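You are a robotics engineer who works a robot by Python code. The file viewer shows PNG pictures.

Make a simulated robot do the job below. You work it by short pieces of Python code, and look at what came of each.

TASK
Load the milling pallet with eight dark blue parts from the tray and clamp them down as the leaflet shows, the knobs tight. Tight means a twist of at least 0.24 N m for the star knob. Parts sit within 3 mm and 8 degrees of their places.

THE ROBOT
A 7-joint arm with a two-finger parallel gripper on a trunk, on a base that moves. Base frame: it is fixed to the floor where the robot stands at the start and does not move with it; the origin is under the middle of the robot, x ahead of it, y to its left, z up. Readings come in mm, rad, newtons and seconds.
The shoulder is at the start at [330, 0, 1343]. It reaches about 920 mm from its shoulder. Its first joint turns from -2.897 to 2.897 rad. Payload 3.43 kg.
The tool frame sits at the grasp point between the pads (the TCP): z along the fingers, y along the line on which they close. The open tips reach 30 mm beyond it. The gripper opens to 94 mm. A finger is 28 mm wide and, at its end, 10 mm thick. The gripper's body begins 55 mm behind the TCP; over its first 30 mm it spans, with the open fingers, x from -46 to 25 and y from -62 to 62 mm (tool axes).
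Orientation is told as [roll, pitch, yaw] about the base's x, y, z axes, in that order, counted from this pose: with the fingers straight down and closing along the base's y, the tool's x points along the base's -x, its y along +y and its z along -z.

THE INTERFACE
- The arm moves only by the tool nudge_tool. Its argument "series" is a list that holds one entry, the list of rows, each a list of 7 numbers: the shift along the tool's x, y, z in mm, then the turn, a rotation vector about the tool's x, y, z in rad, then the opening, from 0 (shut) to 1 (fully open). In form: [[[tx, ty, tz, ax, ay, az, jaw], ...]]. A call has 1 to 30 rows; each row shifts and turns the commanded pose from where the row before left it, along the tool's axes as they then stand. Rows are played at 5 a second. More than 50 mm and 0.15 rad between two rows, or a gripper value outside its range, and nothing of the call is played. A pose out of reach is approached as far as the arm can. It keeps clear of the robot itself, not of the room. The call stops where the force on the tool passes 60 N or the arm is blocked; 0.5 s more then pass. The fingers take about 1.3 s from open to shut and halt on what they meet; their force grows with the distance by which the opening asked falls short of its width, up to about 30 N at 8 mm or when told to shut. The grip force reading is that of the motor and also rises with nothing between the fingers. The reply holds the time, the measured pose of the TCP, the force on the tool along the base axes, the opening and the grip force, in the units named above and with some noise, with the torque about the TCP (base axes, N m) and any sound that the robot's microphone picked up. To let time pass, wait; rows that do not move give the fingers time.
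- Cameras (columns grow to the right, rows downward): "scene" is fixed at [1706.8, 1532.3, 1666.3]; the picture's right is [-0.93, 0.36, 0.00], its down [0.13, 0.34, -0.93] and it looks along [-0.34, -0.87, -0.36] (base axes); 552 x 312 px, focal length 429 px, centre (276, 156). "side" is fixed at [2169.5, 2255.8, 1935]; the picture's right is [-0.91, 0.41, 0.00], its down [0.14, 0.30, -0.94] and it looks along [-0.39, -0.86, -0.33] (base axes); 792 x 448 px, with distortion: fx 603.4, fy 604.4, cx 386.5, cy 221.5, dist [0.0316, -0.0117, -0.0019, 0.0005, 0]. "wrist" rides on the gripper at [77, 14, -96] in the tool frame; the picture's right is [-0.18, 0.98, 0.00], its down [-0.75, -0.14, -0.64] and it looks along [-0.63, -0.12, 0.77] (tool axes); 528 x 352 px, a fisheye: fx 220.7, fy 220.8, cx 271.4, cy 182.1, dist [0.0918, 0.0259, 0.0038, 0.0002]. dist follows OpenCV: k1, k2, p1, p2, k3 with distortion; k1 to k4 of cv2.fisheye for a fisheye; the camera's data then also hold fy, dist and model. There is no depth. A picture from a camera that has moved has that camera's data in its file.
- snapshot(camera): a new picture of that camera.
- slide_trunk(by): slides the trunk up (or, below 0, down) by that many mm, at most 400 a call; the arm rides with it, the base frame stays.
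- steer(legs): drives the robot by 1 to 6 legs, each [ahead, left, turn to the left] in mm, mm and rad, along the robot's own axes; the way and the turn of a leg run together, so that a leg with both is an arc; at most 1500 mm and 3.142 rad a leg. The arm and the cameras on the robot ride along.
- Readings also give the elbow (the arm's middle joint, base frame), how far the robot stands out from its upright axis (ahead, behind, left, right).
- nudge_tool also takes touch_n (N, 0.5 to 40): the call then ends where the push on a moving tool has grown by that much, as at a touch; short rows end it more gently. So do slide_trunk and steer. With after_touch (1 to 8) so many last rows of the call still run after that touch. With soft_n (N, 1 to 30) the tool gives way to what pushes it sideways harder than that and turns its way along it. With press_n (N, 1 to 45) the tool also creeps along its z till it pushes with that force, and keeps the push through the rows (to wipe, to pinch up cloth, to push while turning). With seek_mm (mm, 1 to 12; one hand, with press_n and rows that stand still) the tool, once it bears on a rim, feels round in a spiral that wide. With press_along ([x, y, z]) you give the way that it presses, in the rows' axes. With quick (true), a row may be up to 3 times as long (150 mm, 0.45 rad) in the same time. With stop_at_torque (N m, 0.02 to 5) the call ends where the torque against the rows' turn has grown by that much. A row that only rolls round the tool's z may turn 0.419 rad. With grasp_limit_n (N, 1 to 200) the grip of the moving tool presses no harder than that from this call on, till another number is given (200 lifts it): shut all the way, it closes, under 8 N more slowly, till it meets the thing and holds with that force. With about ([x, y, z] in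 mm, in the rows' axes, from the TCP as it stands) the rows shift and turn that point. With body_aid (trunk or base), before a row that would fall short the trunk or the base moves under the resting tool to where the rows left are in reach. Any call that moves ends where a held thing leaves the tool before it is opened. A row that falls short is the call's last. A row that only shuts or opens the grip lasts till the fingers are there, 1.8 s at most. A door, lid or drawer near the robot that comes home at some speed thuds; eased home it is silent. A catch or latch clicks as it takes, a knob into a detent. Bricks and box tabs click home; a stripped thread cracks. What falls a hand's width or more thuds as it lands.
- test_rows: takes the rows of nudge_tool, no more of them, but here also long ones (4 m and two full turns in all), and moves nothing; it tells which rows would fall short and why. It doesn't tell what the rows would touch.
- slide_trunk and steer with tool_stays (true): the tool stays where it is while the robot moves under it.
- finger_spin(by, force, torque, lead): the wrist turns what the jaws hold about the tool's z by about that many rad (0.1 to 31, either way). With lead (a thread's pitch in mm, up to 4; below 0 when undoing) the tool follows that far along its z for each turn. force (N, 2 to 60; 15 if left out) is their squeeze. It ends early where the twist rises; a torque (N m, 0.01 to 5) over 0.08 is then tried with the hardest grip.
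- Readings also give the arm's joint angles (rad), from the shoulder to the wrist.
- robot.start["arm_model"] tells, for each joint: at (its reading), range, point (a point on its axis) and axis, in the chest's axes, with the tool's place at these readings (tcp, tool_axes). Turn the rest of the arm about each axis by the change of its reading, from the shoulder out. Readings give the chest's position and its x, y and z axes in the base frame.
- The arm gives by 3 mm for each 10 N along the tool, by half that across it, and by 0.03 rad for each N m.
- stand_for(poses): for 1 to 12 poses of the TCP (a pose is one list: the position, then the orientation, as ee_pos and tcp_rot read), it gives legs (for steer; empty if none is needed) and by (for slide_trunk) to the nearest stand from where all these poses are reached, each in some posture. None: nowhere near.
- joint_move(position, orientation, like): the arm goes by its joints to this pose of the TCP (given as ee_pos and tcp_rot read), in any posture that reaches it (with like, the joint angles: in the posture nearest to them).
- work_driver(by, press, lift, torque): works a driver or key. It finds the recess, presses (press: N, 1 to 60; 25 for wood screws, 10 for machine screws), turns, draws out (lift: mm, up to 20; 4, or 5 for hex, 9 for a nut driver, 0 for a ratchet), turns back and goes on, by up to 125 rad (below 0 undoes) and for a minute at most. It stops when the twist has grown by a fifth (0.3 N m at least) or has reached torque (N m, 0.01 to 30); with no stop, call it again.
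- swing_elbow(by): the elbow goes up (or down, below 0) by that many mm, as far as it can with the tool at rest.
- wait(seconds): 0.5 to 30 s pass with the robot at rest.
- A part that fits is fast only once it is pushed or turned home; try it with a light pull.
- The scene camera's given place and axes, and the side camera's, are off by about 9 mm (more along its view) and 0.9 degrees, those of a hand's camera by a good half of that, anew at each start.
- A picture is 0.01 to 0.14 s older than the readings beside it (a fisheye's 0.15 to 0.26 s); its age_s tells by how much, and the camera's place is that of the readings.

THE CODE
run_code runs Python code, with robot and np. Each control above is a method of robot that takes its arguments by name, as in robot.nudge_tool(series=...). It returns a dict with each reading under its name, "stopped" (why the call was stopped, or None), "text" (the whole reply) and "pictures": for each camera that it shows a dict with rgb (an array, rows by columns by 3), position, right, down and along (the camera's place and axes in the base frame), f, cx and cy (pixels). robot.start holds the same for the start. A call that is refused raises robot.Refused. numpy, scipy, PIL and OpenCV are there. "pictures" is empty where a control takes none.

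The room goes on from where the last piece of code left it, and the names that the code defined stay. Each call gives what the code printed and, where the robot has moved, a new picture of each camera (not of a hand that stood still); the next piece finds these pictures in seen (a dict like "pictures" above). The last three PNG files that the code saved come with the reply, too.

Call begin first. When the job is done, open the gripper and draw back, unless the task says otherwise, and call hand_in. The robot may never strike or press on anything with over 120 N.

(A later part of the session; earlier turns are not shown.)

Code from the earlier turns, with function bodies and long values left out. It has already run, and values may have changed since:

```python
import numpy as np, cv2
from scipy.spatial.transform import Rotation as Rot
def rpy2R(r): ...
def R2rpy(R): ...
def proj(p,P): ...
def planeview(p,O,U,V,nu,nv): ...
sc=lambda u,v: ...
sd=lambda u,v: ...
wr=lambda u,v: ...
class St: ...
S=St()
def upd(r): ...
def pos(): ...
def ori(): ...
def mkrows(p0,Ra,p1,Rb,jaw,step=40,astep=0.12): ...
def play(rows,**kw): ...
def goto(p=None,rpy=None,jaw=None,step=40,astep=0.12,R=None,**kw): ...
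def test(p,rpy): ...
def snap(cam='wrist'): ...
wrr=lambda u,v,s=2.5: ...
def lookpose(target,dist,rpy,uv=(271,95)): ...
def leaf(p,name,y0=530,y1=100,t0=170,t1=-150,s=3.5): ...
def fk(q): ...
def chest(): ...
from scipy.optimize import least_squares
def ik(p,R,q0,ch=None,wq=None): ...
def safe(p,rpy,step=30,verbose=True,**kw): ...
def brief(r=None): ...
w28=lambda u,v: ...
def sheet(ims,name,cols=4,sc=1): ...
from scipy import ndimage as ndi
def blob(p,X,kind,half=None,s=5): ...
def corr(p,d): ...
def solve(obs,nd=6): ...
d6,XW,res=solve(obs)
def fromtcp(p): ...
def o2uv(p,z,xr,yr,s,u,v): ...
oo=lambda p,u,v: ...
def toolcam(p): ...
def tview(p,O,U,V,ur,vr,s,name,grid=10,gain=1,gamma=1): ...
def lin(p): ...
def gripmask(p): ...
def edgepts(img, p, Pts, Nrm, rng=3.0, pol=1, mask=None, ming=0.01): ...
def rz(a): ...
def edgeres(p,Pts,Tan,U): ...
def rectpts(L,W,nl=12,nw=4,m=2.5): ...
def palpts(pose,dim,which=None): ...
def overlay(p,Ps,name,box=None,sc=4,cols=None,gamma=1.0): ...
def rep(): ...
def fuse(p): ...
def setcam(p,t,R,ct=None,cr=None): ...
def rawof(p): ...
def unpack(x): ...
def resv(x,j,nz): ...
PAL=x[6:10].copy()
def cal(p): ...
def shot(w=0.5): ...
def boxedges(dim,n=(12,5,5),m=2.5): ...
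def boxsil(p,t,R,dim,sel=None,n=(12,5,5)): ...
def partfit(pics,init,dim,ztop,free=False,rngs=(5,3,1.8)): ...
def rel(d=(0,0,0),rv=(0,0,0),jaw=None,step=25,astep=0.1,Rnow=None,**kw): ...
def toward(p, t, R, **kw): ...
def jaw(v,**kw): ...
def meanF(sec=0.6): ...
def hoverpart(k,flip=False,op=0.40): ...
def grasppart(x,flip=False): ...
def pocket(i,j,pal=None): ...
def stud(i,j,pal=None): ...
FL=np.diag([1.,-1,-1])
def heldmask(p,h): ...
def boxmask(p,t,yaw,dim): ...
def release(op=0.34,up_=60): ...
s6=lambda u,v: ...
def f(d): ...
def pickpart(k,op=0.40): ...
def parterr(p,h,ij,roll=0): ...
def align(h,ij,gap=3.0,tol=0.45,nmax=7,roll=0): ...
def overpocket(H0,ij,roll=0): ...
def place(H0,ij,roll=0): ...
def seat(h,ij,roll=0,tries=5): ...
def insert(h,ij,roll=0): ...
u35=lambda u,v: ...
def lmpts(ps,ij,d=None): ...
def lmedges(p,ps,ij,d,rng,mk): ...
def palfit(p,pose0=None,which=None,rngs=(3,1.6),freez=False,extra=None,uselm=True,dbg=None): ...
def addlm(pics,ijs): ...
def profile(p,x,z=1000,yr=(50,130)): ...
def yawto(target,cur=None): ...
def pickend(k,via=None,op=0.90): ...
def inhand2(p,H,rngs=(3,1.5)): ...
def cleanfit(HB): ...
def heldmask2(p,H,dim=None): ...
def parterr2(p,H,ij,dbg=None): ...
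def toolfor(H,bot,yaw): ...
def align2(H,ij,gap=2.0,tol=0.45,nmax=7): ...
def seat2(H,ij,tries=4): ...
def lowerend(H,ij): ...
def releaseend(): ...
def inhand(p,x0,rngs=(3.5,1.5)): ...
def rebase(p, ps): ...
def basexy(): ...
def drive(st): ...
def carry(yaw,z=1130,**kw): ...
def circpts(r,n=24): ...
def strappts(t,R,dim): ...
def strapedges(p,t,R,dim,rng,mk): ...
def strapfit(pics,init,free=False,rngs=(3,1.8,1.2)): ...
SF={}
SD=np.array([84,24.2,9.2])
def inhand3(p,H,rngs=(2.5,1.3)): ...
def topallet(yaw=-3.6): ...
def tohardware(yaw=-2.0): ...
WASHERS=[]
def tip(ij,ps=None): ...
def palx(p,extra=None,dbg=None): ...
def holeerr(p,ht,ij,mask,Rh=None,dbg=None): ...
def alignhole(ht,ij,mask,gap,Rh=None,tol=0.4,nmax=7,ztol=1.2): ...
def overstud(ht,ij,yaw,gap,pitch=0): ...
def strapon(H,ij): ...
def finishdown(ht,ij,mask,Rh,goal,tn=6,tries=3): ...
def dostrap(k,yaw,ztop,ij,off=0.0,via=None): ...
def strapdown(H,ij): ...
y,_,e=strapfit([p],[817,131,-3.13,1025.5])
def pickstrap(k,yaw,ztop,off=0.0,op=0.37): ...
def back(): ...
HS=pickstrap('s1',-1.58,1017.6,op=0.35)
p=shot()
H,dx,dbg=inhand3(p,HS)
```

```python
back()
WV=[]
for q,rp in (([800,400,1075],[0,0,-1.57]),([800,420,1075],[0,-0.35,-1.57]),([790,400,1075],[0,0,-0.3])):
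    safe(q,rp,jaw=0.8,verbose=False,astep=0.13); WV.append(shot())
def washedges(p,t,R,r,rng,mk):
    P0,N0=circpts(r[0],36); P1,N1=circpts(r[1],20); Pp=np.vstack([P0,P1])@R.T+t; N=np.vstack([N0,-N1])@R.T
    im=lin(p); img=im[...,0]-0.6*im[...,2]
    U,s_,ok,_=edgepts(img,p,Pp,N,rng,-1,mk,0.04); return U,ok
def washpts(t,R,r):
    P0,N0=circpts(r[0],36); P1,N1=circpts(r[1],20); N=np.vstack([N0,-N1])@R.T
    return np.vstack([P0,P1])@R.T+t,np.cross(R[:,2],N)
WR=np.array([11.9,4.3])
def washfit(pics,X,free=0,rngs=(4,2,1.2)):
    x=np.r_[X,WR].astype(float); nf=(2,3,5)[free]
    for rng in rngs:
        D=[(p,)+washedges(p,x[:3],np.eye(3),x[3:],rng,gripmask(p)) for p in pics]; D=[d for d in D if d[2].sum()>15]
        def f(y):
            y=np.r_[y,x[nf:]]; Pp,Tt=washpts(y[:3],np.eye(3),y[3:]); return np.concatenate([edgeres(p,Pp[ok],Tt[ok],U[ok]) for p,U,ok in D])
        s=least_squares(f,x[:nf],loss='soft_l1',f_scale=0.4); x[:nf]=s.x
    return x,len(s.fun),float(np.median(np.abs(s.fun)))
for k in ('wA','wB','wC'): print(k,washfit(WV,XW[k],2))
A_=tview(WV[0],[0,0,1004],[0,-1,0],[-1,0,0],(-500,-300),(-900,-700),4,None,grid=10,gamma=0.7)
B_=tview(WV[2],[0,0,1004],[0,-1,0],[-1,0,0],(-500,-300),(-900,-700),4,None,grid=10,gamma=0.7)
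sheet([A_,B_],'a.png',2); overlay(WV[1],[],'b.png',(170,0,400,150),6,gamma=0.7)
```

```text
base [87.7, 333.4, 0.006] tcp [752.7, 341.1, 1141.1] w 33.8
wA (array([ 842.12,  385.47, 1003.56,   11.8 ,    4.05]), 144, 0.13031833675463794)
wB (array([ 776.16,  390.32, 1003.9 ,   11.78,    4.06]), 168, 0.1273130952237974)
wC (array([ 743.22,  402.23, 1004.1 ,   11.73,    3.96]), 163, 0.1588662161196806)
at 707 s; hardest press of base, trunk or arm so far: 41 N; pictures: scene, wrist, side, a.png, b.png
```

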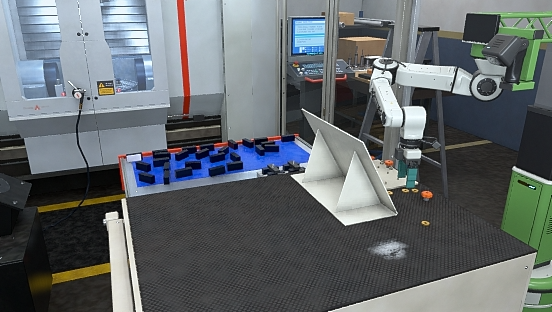

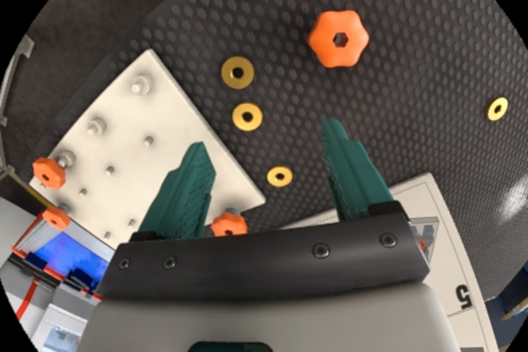

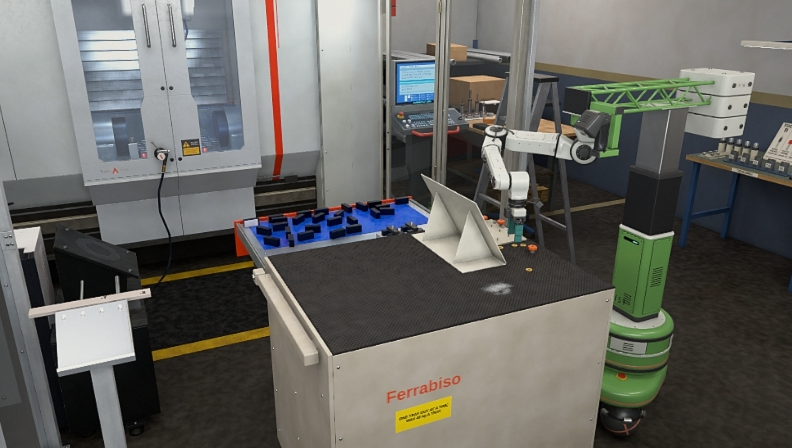

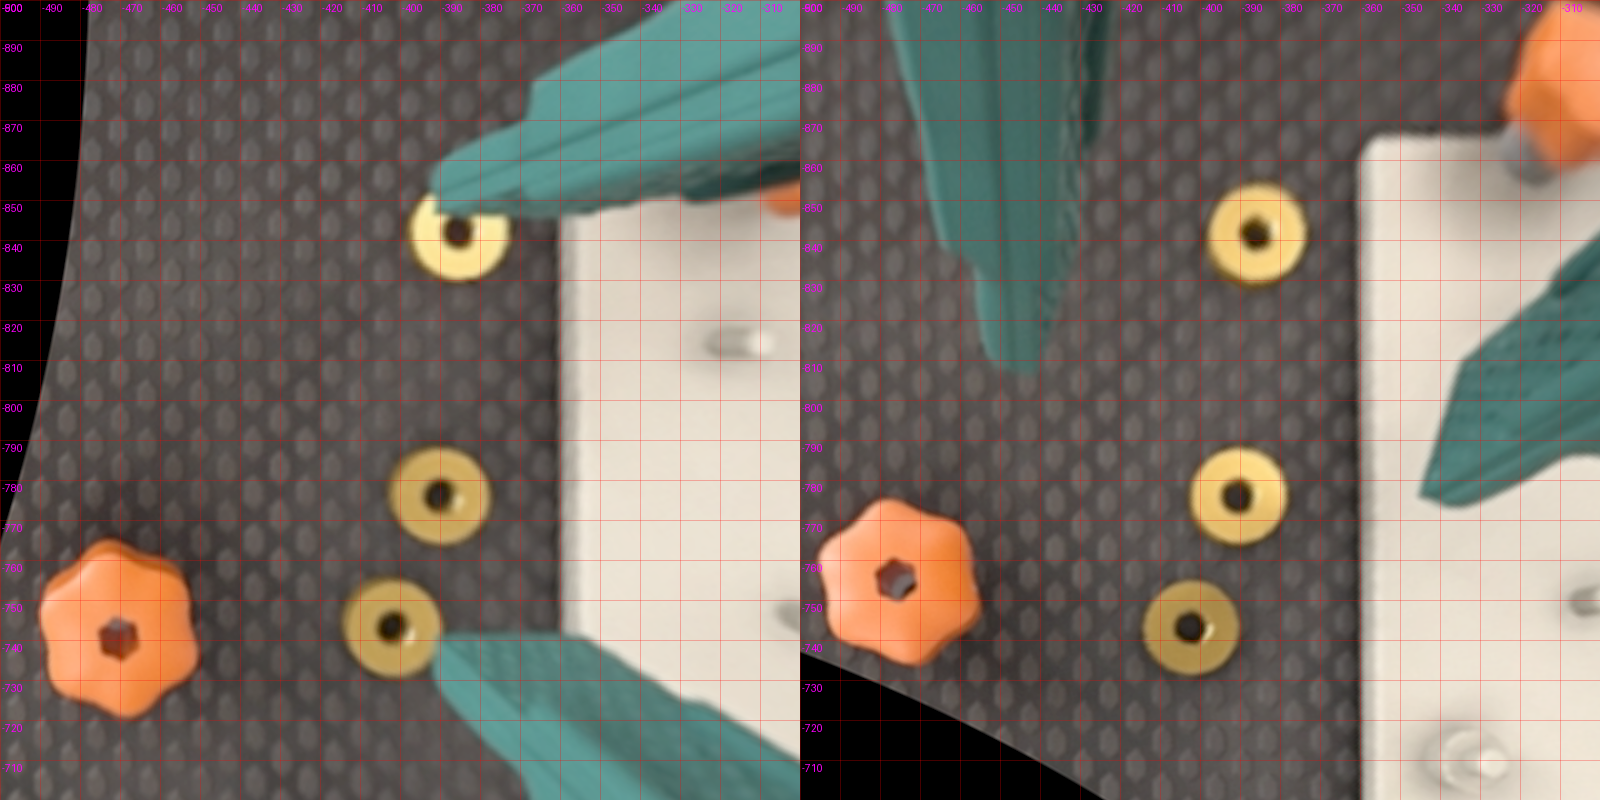

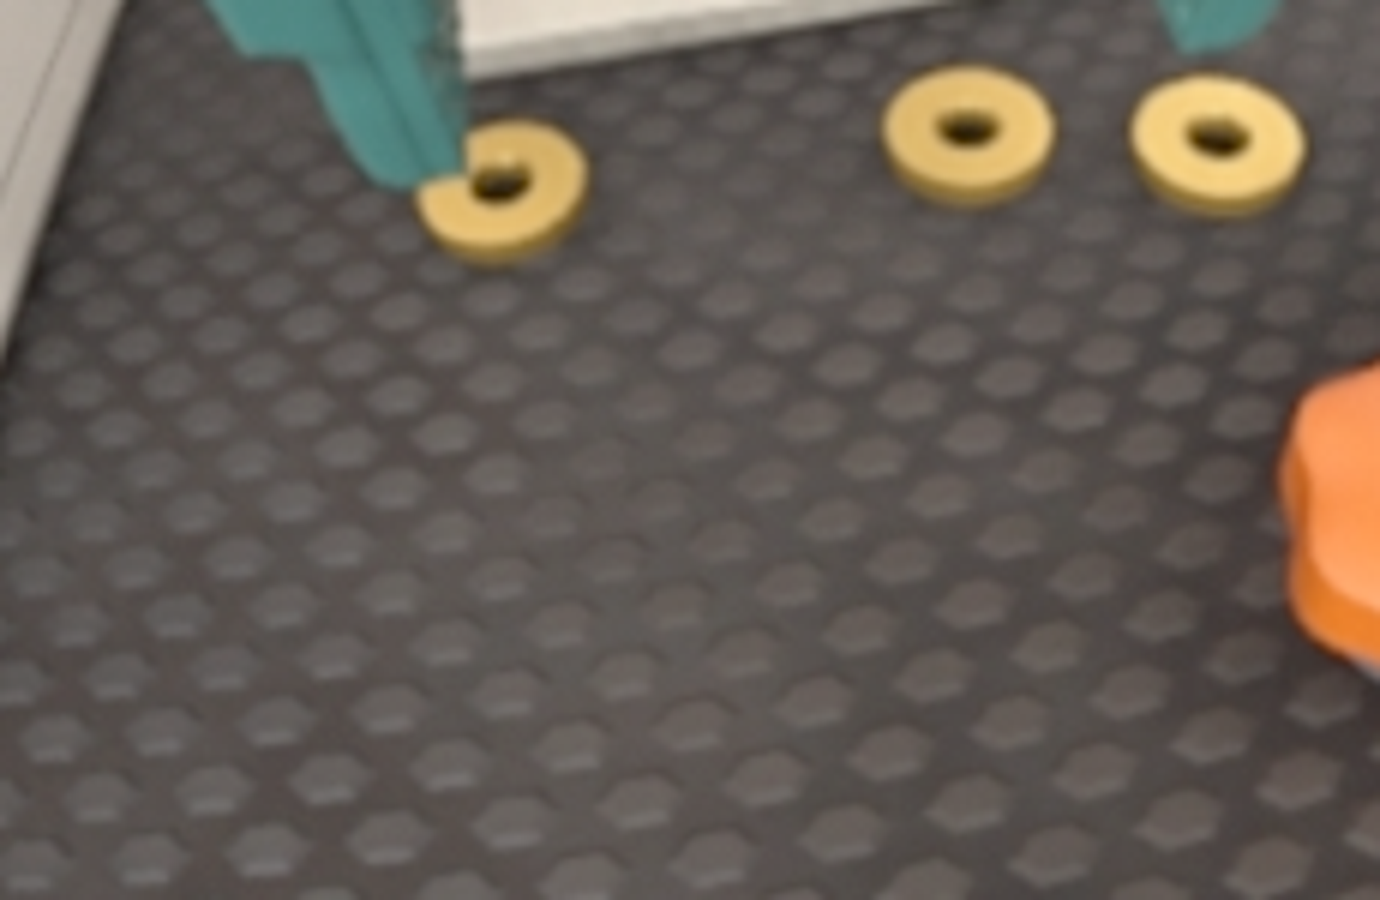

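```python
WR=np.array([11.8,4.1]); WZ=1003.9
def pickwasher(k,yaw,op=0.37):
    X=np.r_[XW[k][:2],WZ]; R=rpy2R([0,0,yaw])
    safe(np.r_[X[:2],1110],[0,0,yaw],jaw=op,step=30,astep=0.13,verbose=False)
    safe(np.r_[X[:2],1060],[0,0,yaw],verbose=False,step=20)
    p=shot(); y,n_,e=washfit([p],X); print(k,'fit',y[:2],'was',X[:2],n_,e); assert np.linalg.norm(y[:2]-X[:2])<4.5 and e<0.5
    toward(p,np.r_[y[:2],1040],R,step=10)
    for i in range(4):
        p=shot(); y,n_,e=washfit([p],y[:3],rngs=(2.5,1.2)); d=np.r_[y[:2],1036.5]-p['T']; rv=Rot.from_matrix(R@p['Rt'].T).as_rotvec(); print('  d',d,rv*1000,n_,e)
        if max(abs(d[:2]))<0.8 and max(abs(rv[:2]))<0.006: break
        if i<3: rel(d,rv if max(abs(rv[:2]))>0.004 else 0*rv,Rnow=p['Rt'])
    F0=np.array(S.last['mean force'])
    r=rel((0,0,1026-p['T'][2]),touch_n=3,step=1.0); assert r['stopped']
    p=shot(); F=np.array(S.last['mean force']); y,n_,e=washfit([p],y[:3],rngs=(2.5,1.2)); print('touch',p['T'],'dF',F-F0,'washer-T',y[:3]-p['T'])
    assert p['T'][2]<1032
    jaw(0.0); F=meanF(); print('closed',S.last['width'],F-F0)
    rel((0,0,20),step=4); F=meanF(); print('lifted w',S.last['width'],'dF',F-F0)
    assert 21<S.last['width']<25.5
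    th=p['Rt'].T@(y[:3]-p['T']); th[1]=0; return th
def inhandw(p,th,rngs=(2.5,1.2)):
    q=toolcam(p); x=np.zeros(5); mk=gripmask(p)
    tr=lambda y:(th+y[:3],Rot.from_rotvec([y[3],y[4],0]).as_matrix()@FL)
    for rng in rngs:
        U,ok=washedges(q,*tr(x),WR,rng,mk)
        def f(y):
            Pp,Tt=washpts(*tr(y),WR); return np.r_[edgeres(q,Pp[ok],Tt[ok],U[ok])/0.7,y/[2,.4,.4,.01,.05]]
        s=least_squares(f,x,loss='soft_l1',f_scale=0.7,x_scale='jac'); x=s.x
    return tr(x),x,(washpts(*tr(x),WR)[0],U[ok],q)
th=pickwasher('wA',-1.57)
p=shot(); H,dx,dbg=inhandw(p,th); print(th,H[0],dx[3:]*1000,len(dbg[1]))
overlay(p,[dbg[1],proj(dbg[2],dbg[0])],'a.png',(210,100,320,200),9,gamma=0.7)
```

```text
wA fit [842.19 385.79] was [842.56 385.29] 56 0.13990979017780558
  d [-0.16  0.08 -5.01] [-0.51 -0.    1.49] 56 0.21004858452874228
touch [ 842.56  386.64 1030.4 ] dF [-0.68 -0.83  2.18] washer-T [ -0.26  -0.74 -26.5 ]
closed 21.3 [-0.15 -0.4   1.78]
lifted w 21.3 dF [ 0.03 -0.25  0.31]
[-0.76  0.   26.5 ] [ 0.13  0.21 26.54] [  0.92 -95.18] 36
at 720 s; hardest press of base, trunk or arm so far: 41 N; pictures: scene, wrist, side, a.png
```

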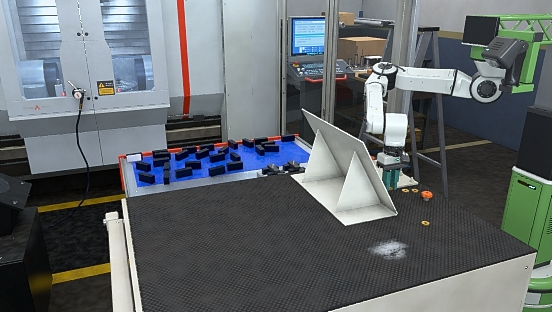

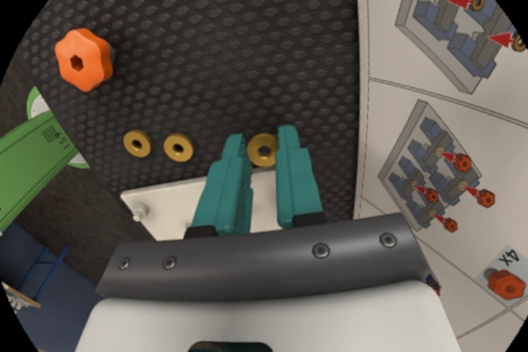

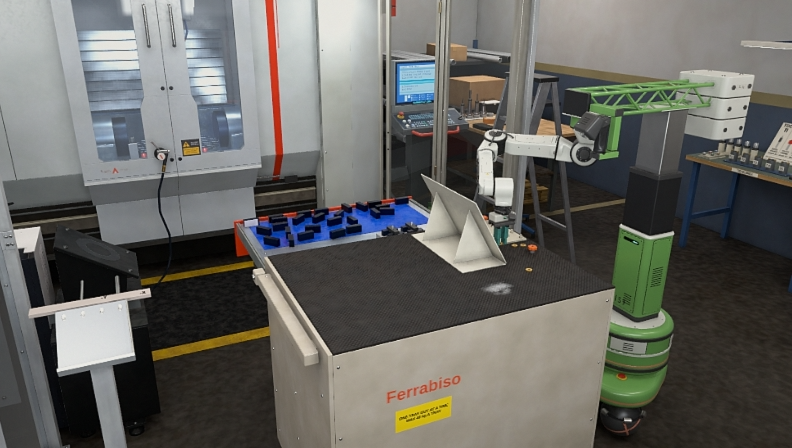

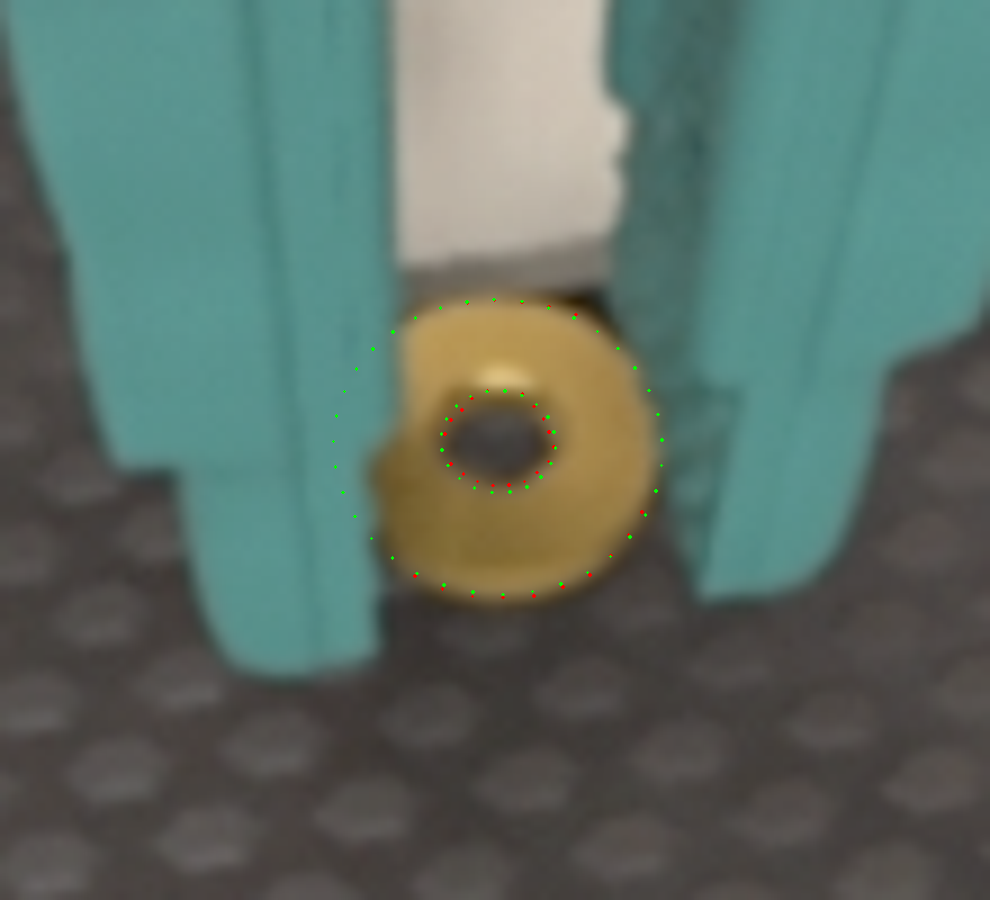

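```python
def ringsil(p,t,R,r,th_):
    P0,N0=circpts(r[0],36); P1,N1=circpts(r[1],20); P_=np.vstack([P0,P1]); N_=np.vstack([N0,-N1])
    v=R.T@(p['position']-t); P_[:,2]=np.where(N_@v>0,-th_,0.0); N=N_@R.T
    return P_@R.T+t,N,np.cross(R[:,2],N)
def inhandw(p,th,rngs=(2.5,1.2),tk=3.5):
    q=toolcam(p); x=np.zeros(7); mk=gripmask(p); im=lin(p); img=im[...,0]-im[...,2]
    tr=lambda y:(th+y[:3],Rot.from_rotvec([y[3],y[4],0]).as_matrix()@FL)
    sil=lambda y:ringsil(q,*tr(y),np.array([12,4.3+y[6]]),tk+y[5])
    for rng in rngs:
        Pp,Nn,Tt=sil(x); U,s_,ok,_=edgepts(img,q,Pp,Nn,rng,-1,mk,0.03)
        def f(y):
            Pp,Nn,Tt=sil(y); return np.r_[edgeres(q,Pp[ok],Tt[ok],U[ok])/0.7,y/[2,.4,.3,.01,.03,.5,.3]]
        s=least_squares(f,x,loss='soft_l1',f_scale=0.7,x_scale='jac'); x=s.x
    return tr(x),x,(sil(x)[0],U[ok],q)
H,dx,dbg=inhandw(p,th); print(th,H[0],dx[3:5]*1000,dx[5:],len(dbg[1]))
overlay(p,[dbg[1],proj(dbg[2],dbg[0])],'a.png',(210,100,320,200),9,gamma=0.7)
rel((-15,0,1128-pos()[2])); carry(-2.6); topallet()
safe([900,-120,1060],[0,0,-4.3],verbose=False,astep=0.13)
p=shot(); H,dx,dbg=inhandw(p,th); print(th,H[0],dx[3:5]*1000,dx[5:],len(dbg[1]))
overlay(p,[dbg[1],proj(dbg[2],dbg[0])],'b.png',(210,100,320,200),9,gamma=0.7)
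def washmask(H):
    q=toolcam(S.pics[-1]); m=np.zeros((352,528),np.uint8); cv2.fillConvexPoly(m,cv2.convexHull(proj(q,ringsil(q,H[0],H[1],[13,4],4)[0]).astype(np.int32)),1); return ndi.binary_dilation(m,iterations=3)
ij=(0,1); ht=H[0]-H[1][:,2]*3.5; mask=washmask(H)
overstud(ht,ij,PAL[3]+np.pi/2,14); p,err=alignhole(ht,ij,mask,2.0,tol=0.35,ztol=0.9)
dbg=[]; e_=holeerr(p,ht,ij,mask,None,dbg); overlay(p,dbg+[circpts(3.2)[0]+tip(ij,e_[2])],'c.png',(100,0,480,240),3.5,gamma=0.7)
```

```text
[-0.76  0.   26.5 ] [-0.67  0.09 26.54] [0.91 2.84] [-0.8  -0.01] 37
base [205.7, -136.1, 0.012] tcp [868.8, -134.8, 1129.6] w 21.3
[-0.76  0.   26.5 ] [-0.31  0.07 26.64] [-0.75 24.2 ] [-3.36  0.14] 46
  err [  1.31  -3.65 -13.93] rv [ 7.29 -2.02  0.  ] n 58 pal [-0.66 -0.32  0.02] F [-0.1, 0.03, 0.14]
  err [-0.09  1.19 -2.31] rv [-2.22  0.56  0.  ] n 58 pal [-0.53  0.21  0.87] F [-0.08, -0.08, -0.17]
  err [-0.05  1.18 -2.28] rv [-2.22  0.54  0.  ] n 57 pal [-0.61  0.2   0.85] F [-0.08, -0.04, -0.25]
  err [ 0.28 -0.19 -1.74] rv [-0.77  0.85  0.  ] n 54 pal [-0.6   0.48  0.39] F [0.32, -0.17, -0.05]
at 739 s; hardest press of base, trunk or arm so far: 41 N; pictures: scene, wrist, side, a.png, b.png, c.png
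```

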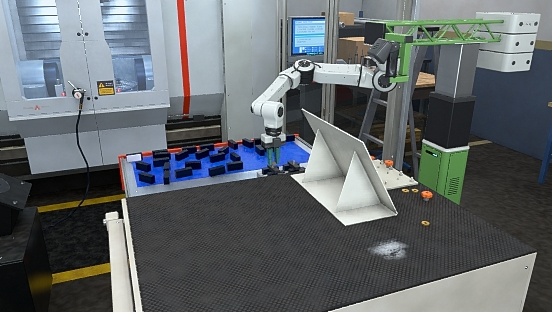

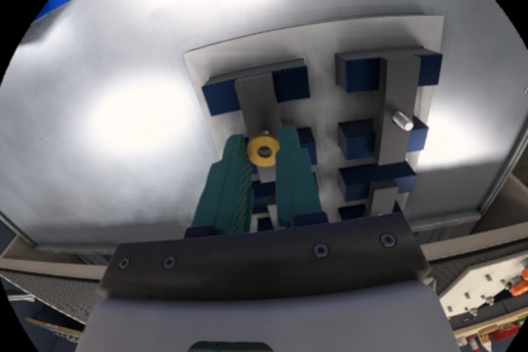

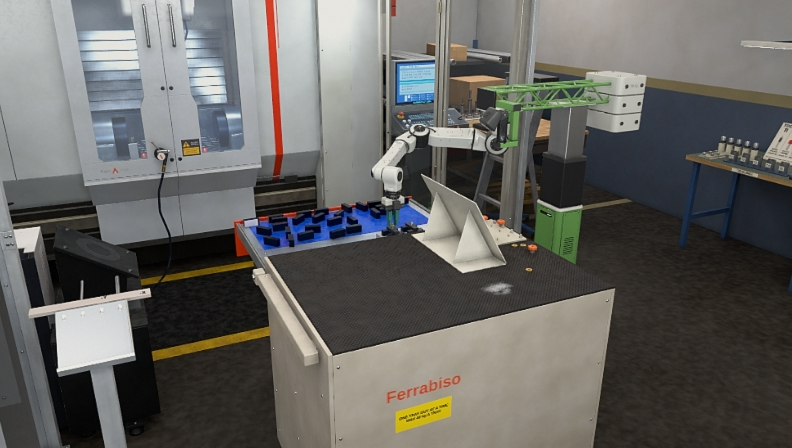

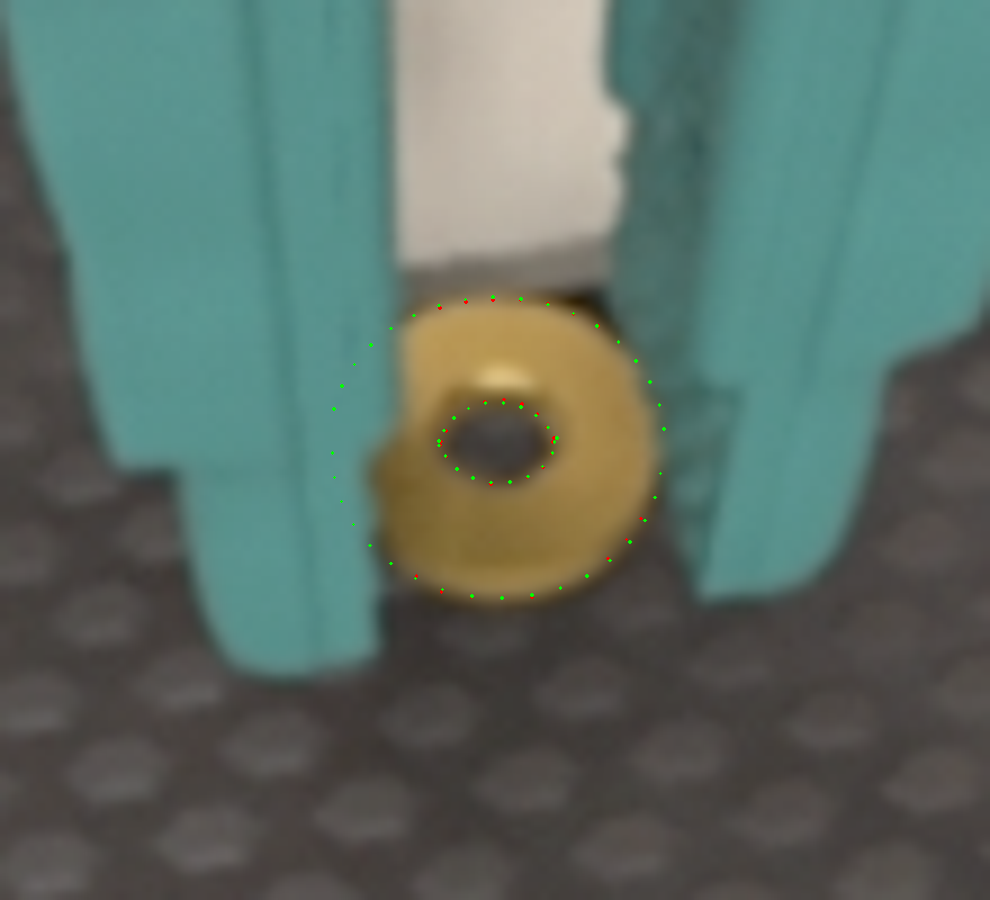

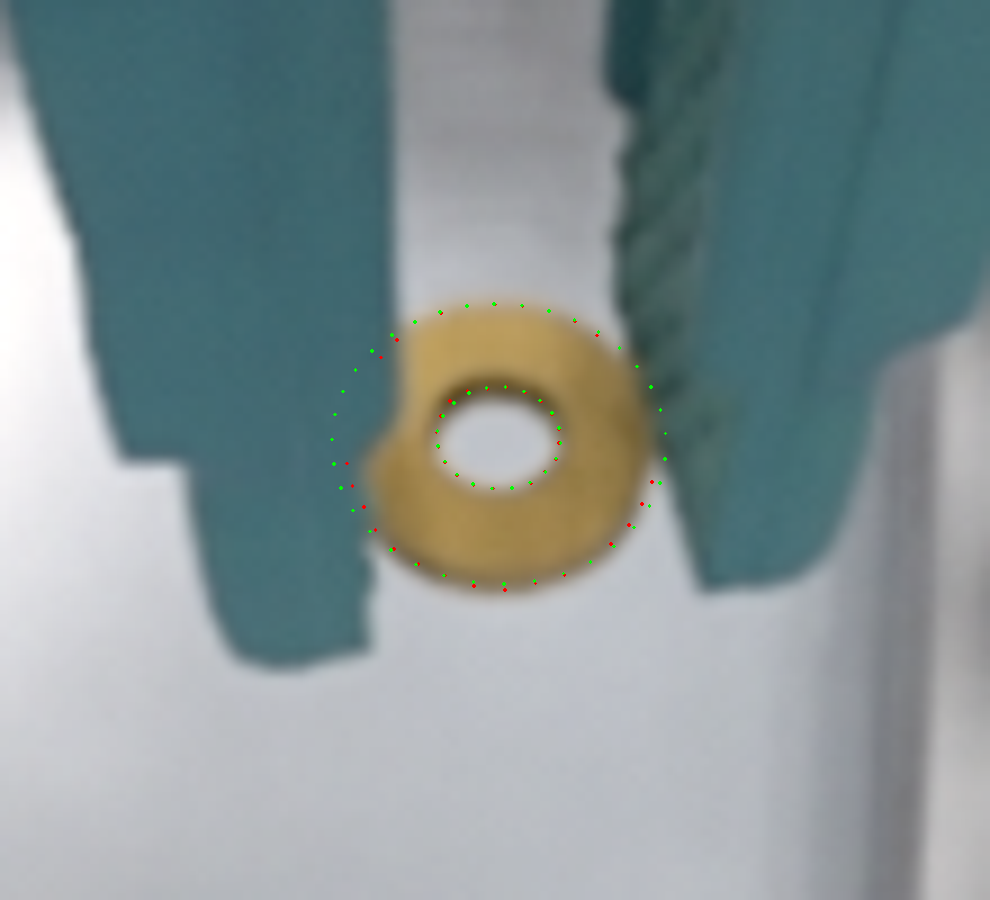

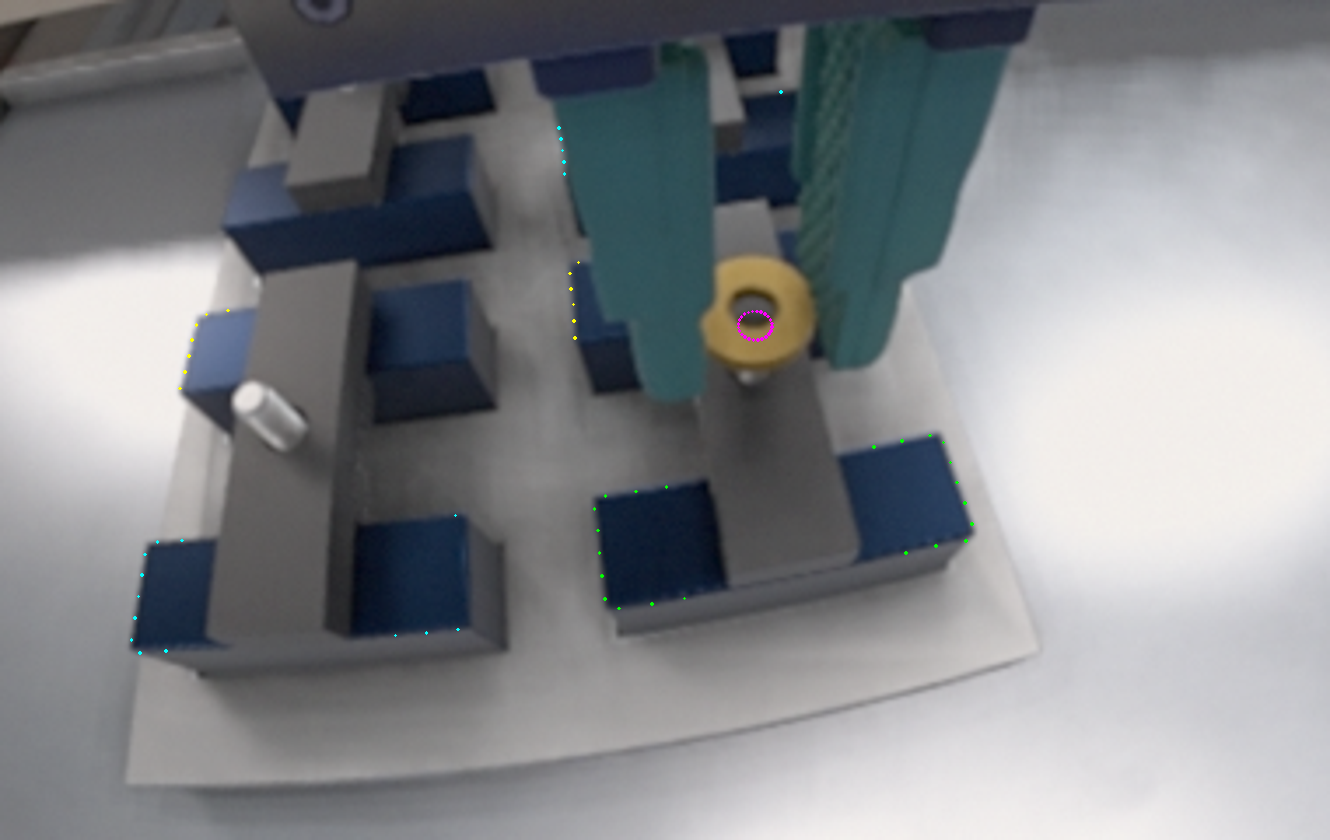

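```python
ht=np.array([-0.65,0.07,29.9])
p,err=alignhole(ht,ij,mask,1.8,tol=0.35,ztol=0.9)
r=rel((0,0,-20),step=1.5,touch_n=2.5); brief()
p=shot(); print(holeerr(p,ht,ij,mask)[:2],S.last['mean force']); overlay(p,[],'a.png',(210,100,320,200),9,gamma=0.7)
```

```text
err [ 0.32 -0.63 -1.94] rv [-0.77  0.87  0.  ] n 55 pal [-0.56  0.49  0.42] F [0.02, 0.06, -0.07]
  err [ 0.02 -0.59 -2.48] rv [-1.96  0.49  0.  ] n 60 pal [-0.67 -0.2   0.98] F [-0.06, 0.13, 0.06]
  err [-0.1   0.49 -2.52] rv [-2.02  0.96  0.  ] n 56 pal [-0.44 -0.49  0.04] F [-0.13, 0.17, 0.03]
  err [-0.62  0.42 -1.42] rv [-2.03 -0.22 -0.  ] n 55 pal [-0.54 -0.08 -0.01] F [-0.26, -0.12, -0.26]
  err [-0.01  0.01 -1.9 ] rv [-0.98 -1.02 -0.  ] n 56 pal [ 0.48 -0.18  0.41] F [-0.38, -0.11, -0.16]
t 746.8 pos [1103.2, -87.4, 990.9] rot [0.002, -0.002, 1.621] F [-0.6, 0.1, 0.3] T [0.0, 0.02, 0.02] w 21.3 g 30.1 q [0.546, 1.651, -2.023, 1.244, -1.333, 1.173, 2.164] elb [875.0, -293.2, 1316.5]
   | stopped in row 14: the force on the tool changed by as much as was asked; the commanded pose now lies on the row's line, as far along as the tool got
(array([-0.01, -0.89, 14.49]), array([-0., -0., -0.])) [-0.29, -0.15, 1.4]
at 747 s; hardest press of base, trunk or arm so far: 41 N; pictures: scene, wrist, side, a.png
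```

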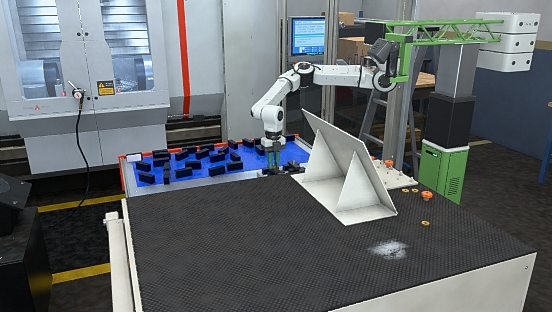

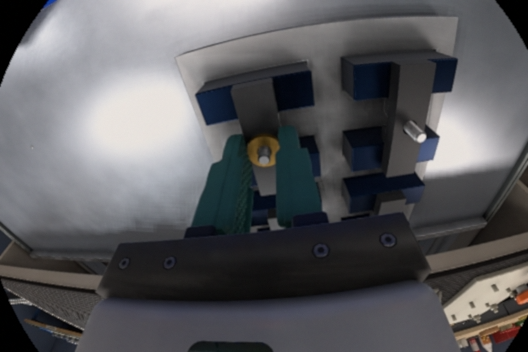

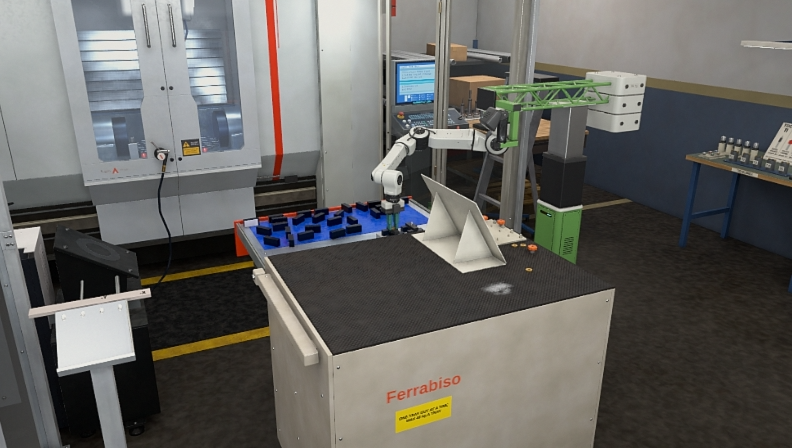

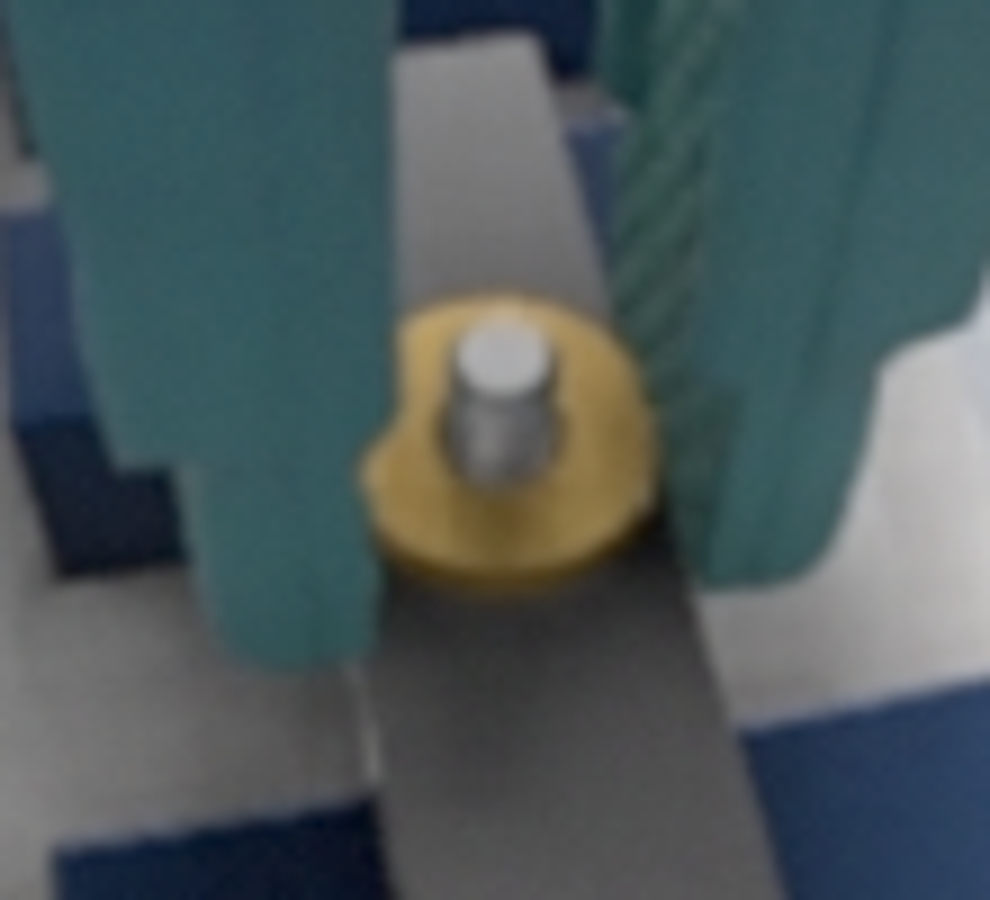

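```python
def letgo(ij,lst,op=0.36):
    jaw(op); rel((0,0,30),step=8); rel((0,0,45)); lst.append(ij)
    if pos()[1]>-30: rel((0,-80,0))
letgo((0,1),WASHERS)
def getwasher(k,yaw,via=()):
    th=pickwasher(k,yaw)
    p=shot(); H,dx,dbg=inhandw(p,th,tk=3.0); print('inhand',th,H[0],dx[3:5]*1000,dx[5:],len(dbg[1]))
    overlay(p,[dbg[1],proj(dbg[2],dbg[0])],'a.png',(210,100,320,200),6,gamma=0.7)
    assert len(dbg[1])>25 and abs(dx[4])<0.06 and abs(dx[0])<1.5
    rel((-15,0,1128-pos()[2]))
    for v in via: carry(v)
    carry(-2.6); topallet(); return H
def washeron(H,ij):
    ht=np.r_[H[0][:2],H[0][2]+3.3]; mask=washmask(H)
    overstud(ht,ij,PAL[3]+np.pi/2,14)
    for k in range(3):
        p,err=alignhole(ht,ij,mask,1.8,tol=0.38,ztol=0.9,nmax=9)
        r=rel((0,0,-20),step=1.5,touch_n=2.5)
        p=shot(); err=holeerr(p,ht,ij,mask)[0]; print('  down',err,S.last['mean force'])
        if err[2]>2.5: break
        rel((0,0,2.5))
    if 2.5<err[2]<13.6: err,p=finishdown(ht,ij,mask,None,14.5,tn=3)
    overlay(p,[],'b.png',(210,100,320,200),6,gamma=0.7)
    if err[2]>13.3: letgo(ij,WASHERS); return True
    print('NOT DOWN'); return False
back(); carry(-1.0)
H=getwasher('wC',-0.34,via=(-1.4,)); washeron(H,(1,1)); brief()
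```

```text
base [102.2, 342.0, 0.011] tcp [751.7, 346.7, 1131.0] w 33.3
wC fit [743.82 402.4 ] was [743.38 401.79] 56 0.1335299036184523
  d [-0.35  0.33 -1.78] [-1.37  0.65 -1.61] 56 0.2678369327261788
touch [ 743.92  401.43 1029.73] dF [-0.49 -0.17  1.14] washer-T [ -0.18   1.14 -25.83]
closed 21.3 [-0.77  0.02  1.17]
lifted w 21.3 dF [-0.15 -0.28 -0.28]
inhand [ 0.55  0.   25.83] [ 0.09  0.37 25.88] [-3.98  6.2 ] [-1.81  0.05] 36
base [194.6, -131.4, -0.013] tcp [862.0, -150.0, 1129.4] w 21.2
  err [ -0.89   1.53 -14.97] rv [-6.11  2.67  0.  ] n 60 pal [0.29 0.75 0.38] F [0.03, -0.1, -0.07]
  err [ 0.26  0.08 -1.76] rv [ 2.12 -0.54  0.  ] n 61 pal [-0.97  0.57 -0.05] F [-0.08, -0.19, 0.28]
  down [ 0.31 -0.18 13.4 ] [-0.53, -0.11, 1.37]
  down [ 0.3  -0.2  13.44] [ 1.77 -0.78  0.  ] [-0.69  0.23  1.51]
  down [ 0.09  0.9  13.41] [ 2.04 -0.78  0.  ] [-0.55 -0.21  1.37]
  down [ 0.29  0.71 13.48] [1.97 0.   0.  ] [-0.04 -0.01  0.97]
  down [ 0.65  0.52 13.46] [ 1.92 -0.3   0.  ] [-0.22  0.13  1.42]
t 804.1 pos [1002.4, -90.0, 1067.0] rot [0.001, 0.002, 1.623] F [1.5, -0.1, -0.2] T [-0.03, 0.0, -0.02] w 34.0 g 0.0 q [0.696, 1.829, -1.93, 1.667, -1.332, 1.201, 2.386] elb [824.0, -343.7, 1382.2]
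at 804 s; hardest press of base, trunk or arm so far: 41 N; pictures: scene, wrist, side, a.png, b.png
```

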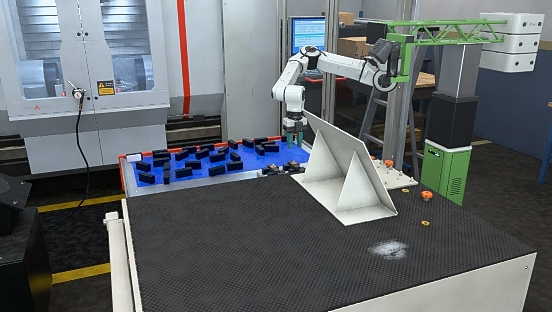

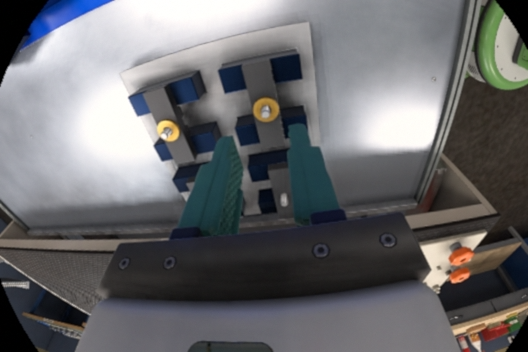

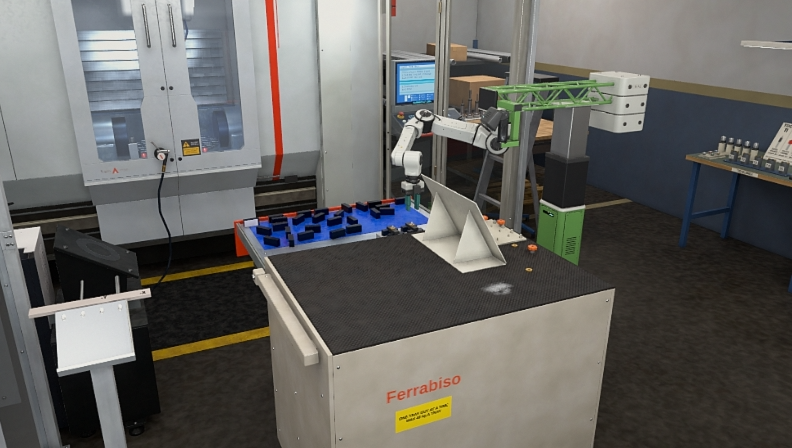

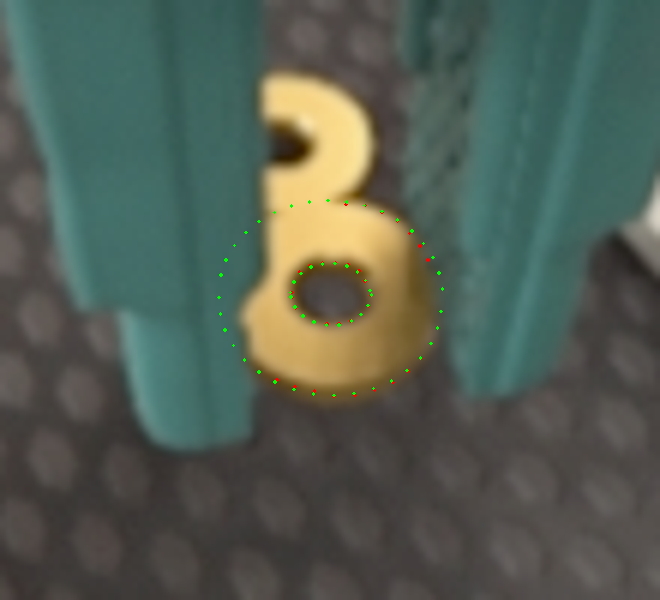

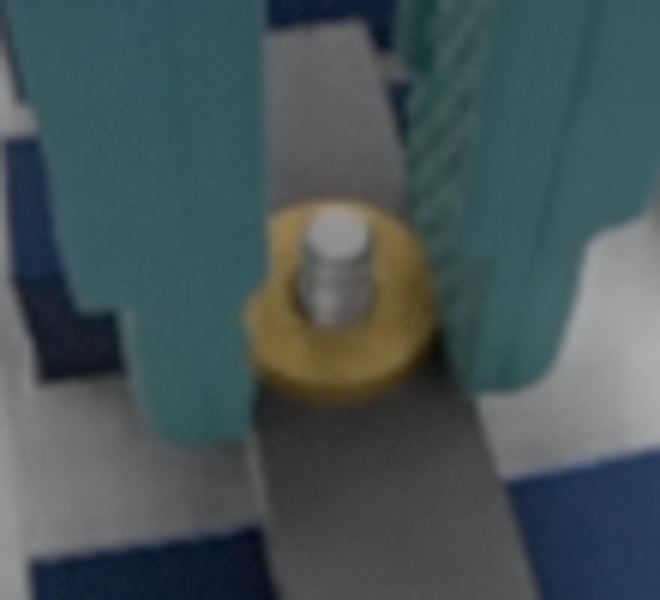

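```python
def washeron(H,ij):
    ht=np.r_[H[0][:2],30.0]; mask=washmask(H)
    overstud(ht,ij,PAL[3]+np.pi/2,14)
    for k in range(3):
        p,err=alignhole(ht,ij,mask,1.8,tol=0.38,ztol=0.9,nmax=9)
        r=rel((0,0,-20),step=1.5,touch_n=2.5)
        p=shot(); err=holeerr(p,ht,ij,mask)[0]; print('  down',err,S.last['mean force'])
        if err[2]>2.5: break
        rel((0,0,2.5))
    if 2.5<err[2]<13.5: err,p=finishdown(ht,ij,mask,None,14.3,tn=3)
    overlay(p,[],'b.png',(210,100,320,200),6,gamma=0.7)
    if err[2]>13.3: letgo(ij,WASHERS); return True
    print('NOT DOWN'); return False
back()
H=getwasher('wB',-1.57); washeron(H,(0,0)); brief()
```

```text
base [93.6, 323.5, -0.003] tcp [751.1, 330.0, 1135.5] w 34.0
wB fit [776.76 390.28] was [776.49 389.97] 56 0.22076646939704872
  d [-1.45  0.35 -2.63] [-5.32  0.17 -6.8 ] 56 0.32575281357934416
  d [-0.01 -1.02 -1.12] [ 1.65 -3.49  2.09] 56 0.29166872688099515
  d [ 0.98 -0.33  0.9 ] [ 2.52 -3.08  2.25] 56 0.30436730333324397
  d [-0.24  0.21  0.14] [ 1.32 -3.89  2.22] 56 0.3729041535148848
touch [ 776.25  390.22 1029.97] dF [-0.18 -1.09  1.57] washer-T [  0.4    0.22 -26.07]
closed 21.6 [-0.07  0.03  0.95]
lifted w 21.6 dF [ 0.14 -0.46 -0.03]
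inhand [ 0.26  0.   26.07] [-0.78  0.22 26.1 ] [-0.23 -0.47] [-0.15 -0.02] 37
base [208.2, -133.5, -0.004] tcp [872.7, -128.7, 1130.1] w 21.6
  err [  0.32  -1.45 -12.43] rv [-3.67  1.27  0.  ] n 75 pal [-0.47 -0.06 -0.4 ] F [0.43, -0.39, -0.07]
  err [-0.58 -0.4  -1.5 ] rv [-4.45  0.85  0.  ] n 74 pal [-0.68 -0.3   1.11] F [-0.14, 0.13, -0.01]
  err [-0.05 -0.77 -2.26] rv [-3.55  0.95  0.  ] n 73 pal [-0.12  0.4   0.81] F [-0.41, 0.17, -0.22]
  err [ 0.7   0.95 -1.48] rv [-3.33  0.29  0.  ] n 78 pal [-1.28 -0.04  0.43] F [0.05, 0.12, -0.02]
  err [ 0.2  -0.65 -1.72] rv [-3.53 -0.11 -0.  ] n 72 pal [-0.75  0.33  0.54] F [-0.09, 0.07, 0.18]
  err [ 0.35  0.38 -1.35] rv [-4.39  0.76  0.  ] n 77 pal [-0.98 -0.51  0.35] F [-0.08, 0.02, -0.02]
  err [-0.72  0.54 -0.82] rv [-4.1   0.79  0.  ] n 73 pal [-0.47 -0.15  0.32] F [0.14, -0.17, -0.21]
  err [-0.16  0.26 -2.59] rv [-4.    0.73  0.  ] n 75 pal [-1.5  -0.51 -0.35] F [-0.15, 0.05, -0.06]
  down [-0.17  0.03  1.46] [-0.2, -0.47, -0.34]
  err [ 0.01  0.51 -0.1 ] rv [-3.1   0.25  0.  ] n 72 pal [-0.58  0.25  0.25] F [0.35, 0.11, -0.24]
  err [ 0.26  0.26 -1.81] rv [-4.48  0.4   0.  ] n 77 pal [-1.16  0.31  0.75] F [0.07, 0.05, -0.2]
  down [ 0.46  0.08 14.4 ] [-0.35, -0.25, 1.27]
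t 861.8 pos [1098.0, -56.9, 1068.1] rot [-0.001, -0.004, 1.618] F [-0.6, 0.1, 0.7] T [0.0, 0.04, 0.01] w 33.5 g 0.1 q [0.529, 1.761, -1.936, 1.309, -1.279, 1.274, 2.225] elb [875.4, -286.7, 1359.3]
at 862 s; hardest press of base, trunk or arm so far: 41 N; pictures: scene, wrist, side, a.png, b.png
```

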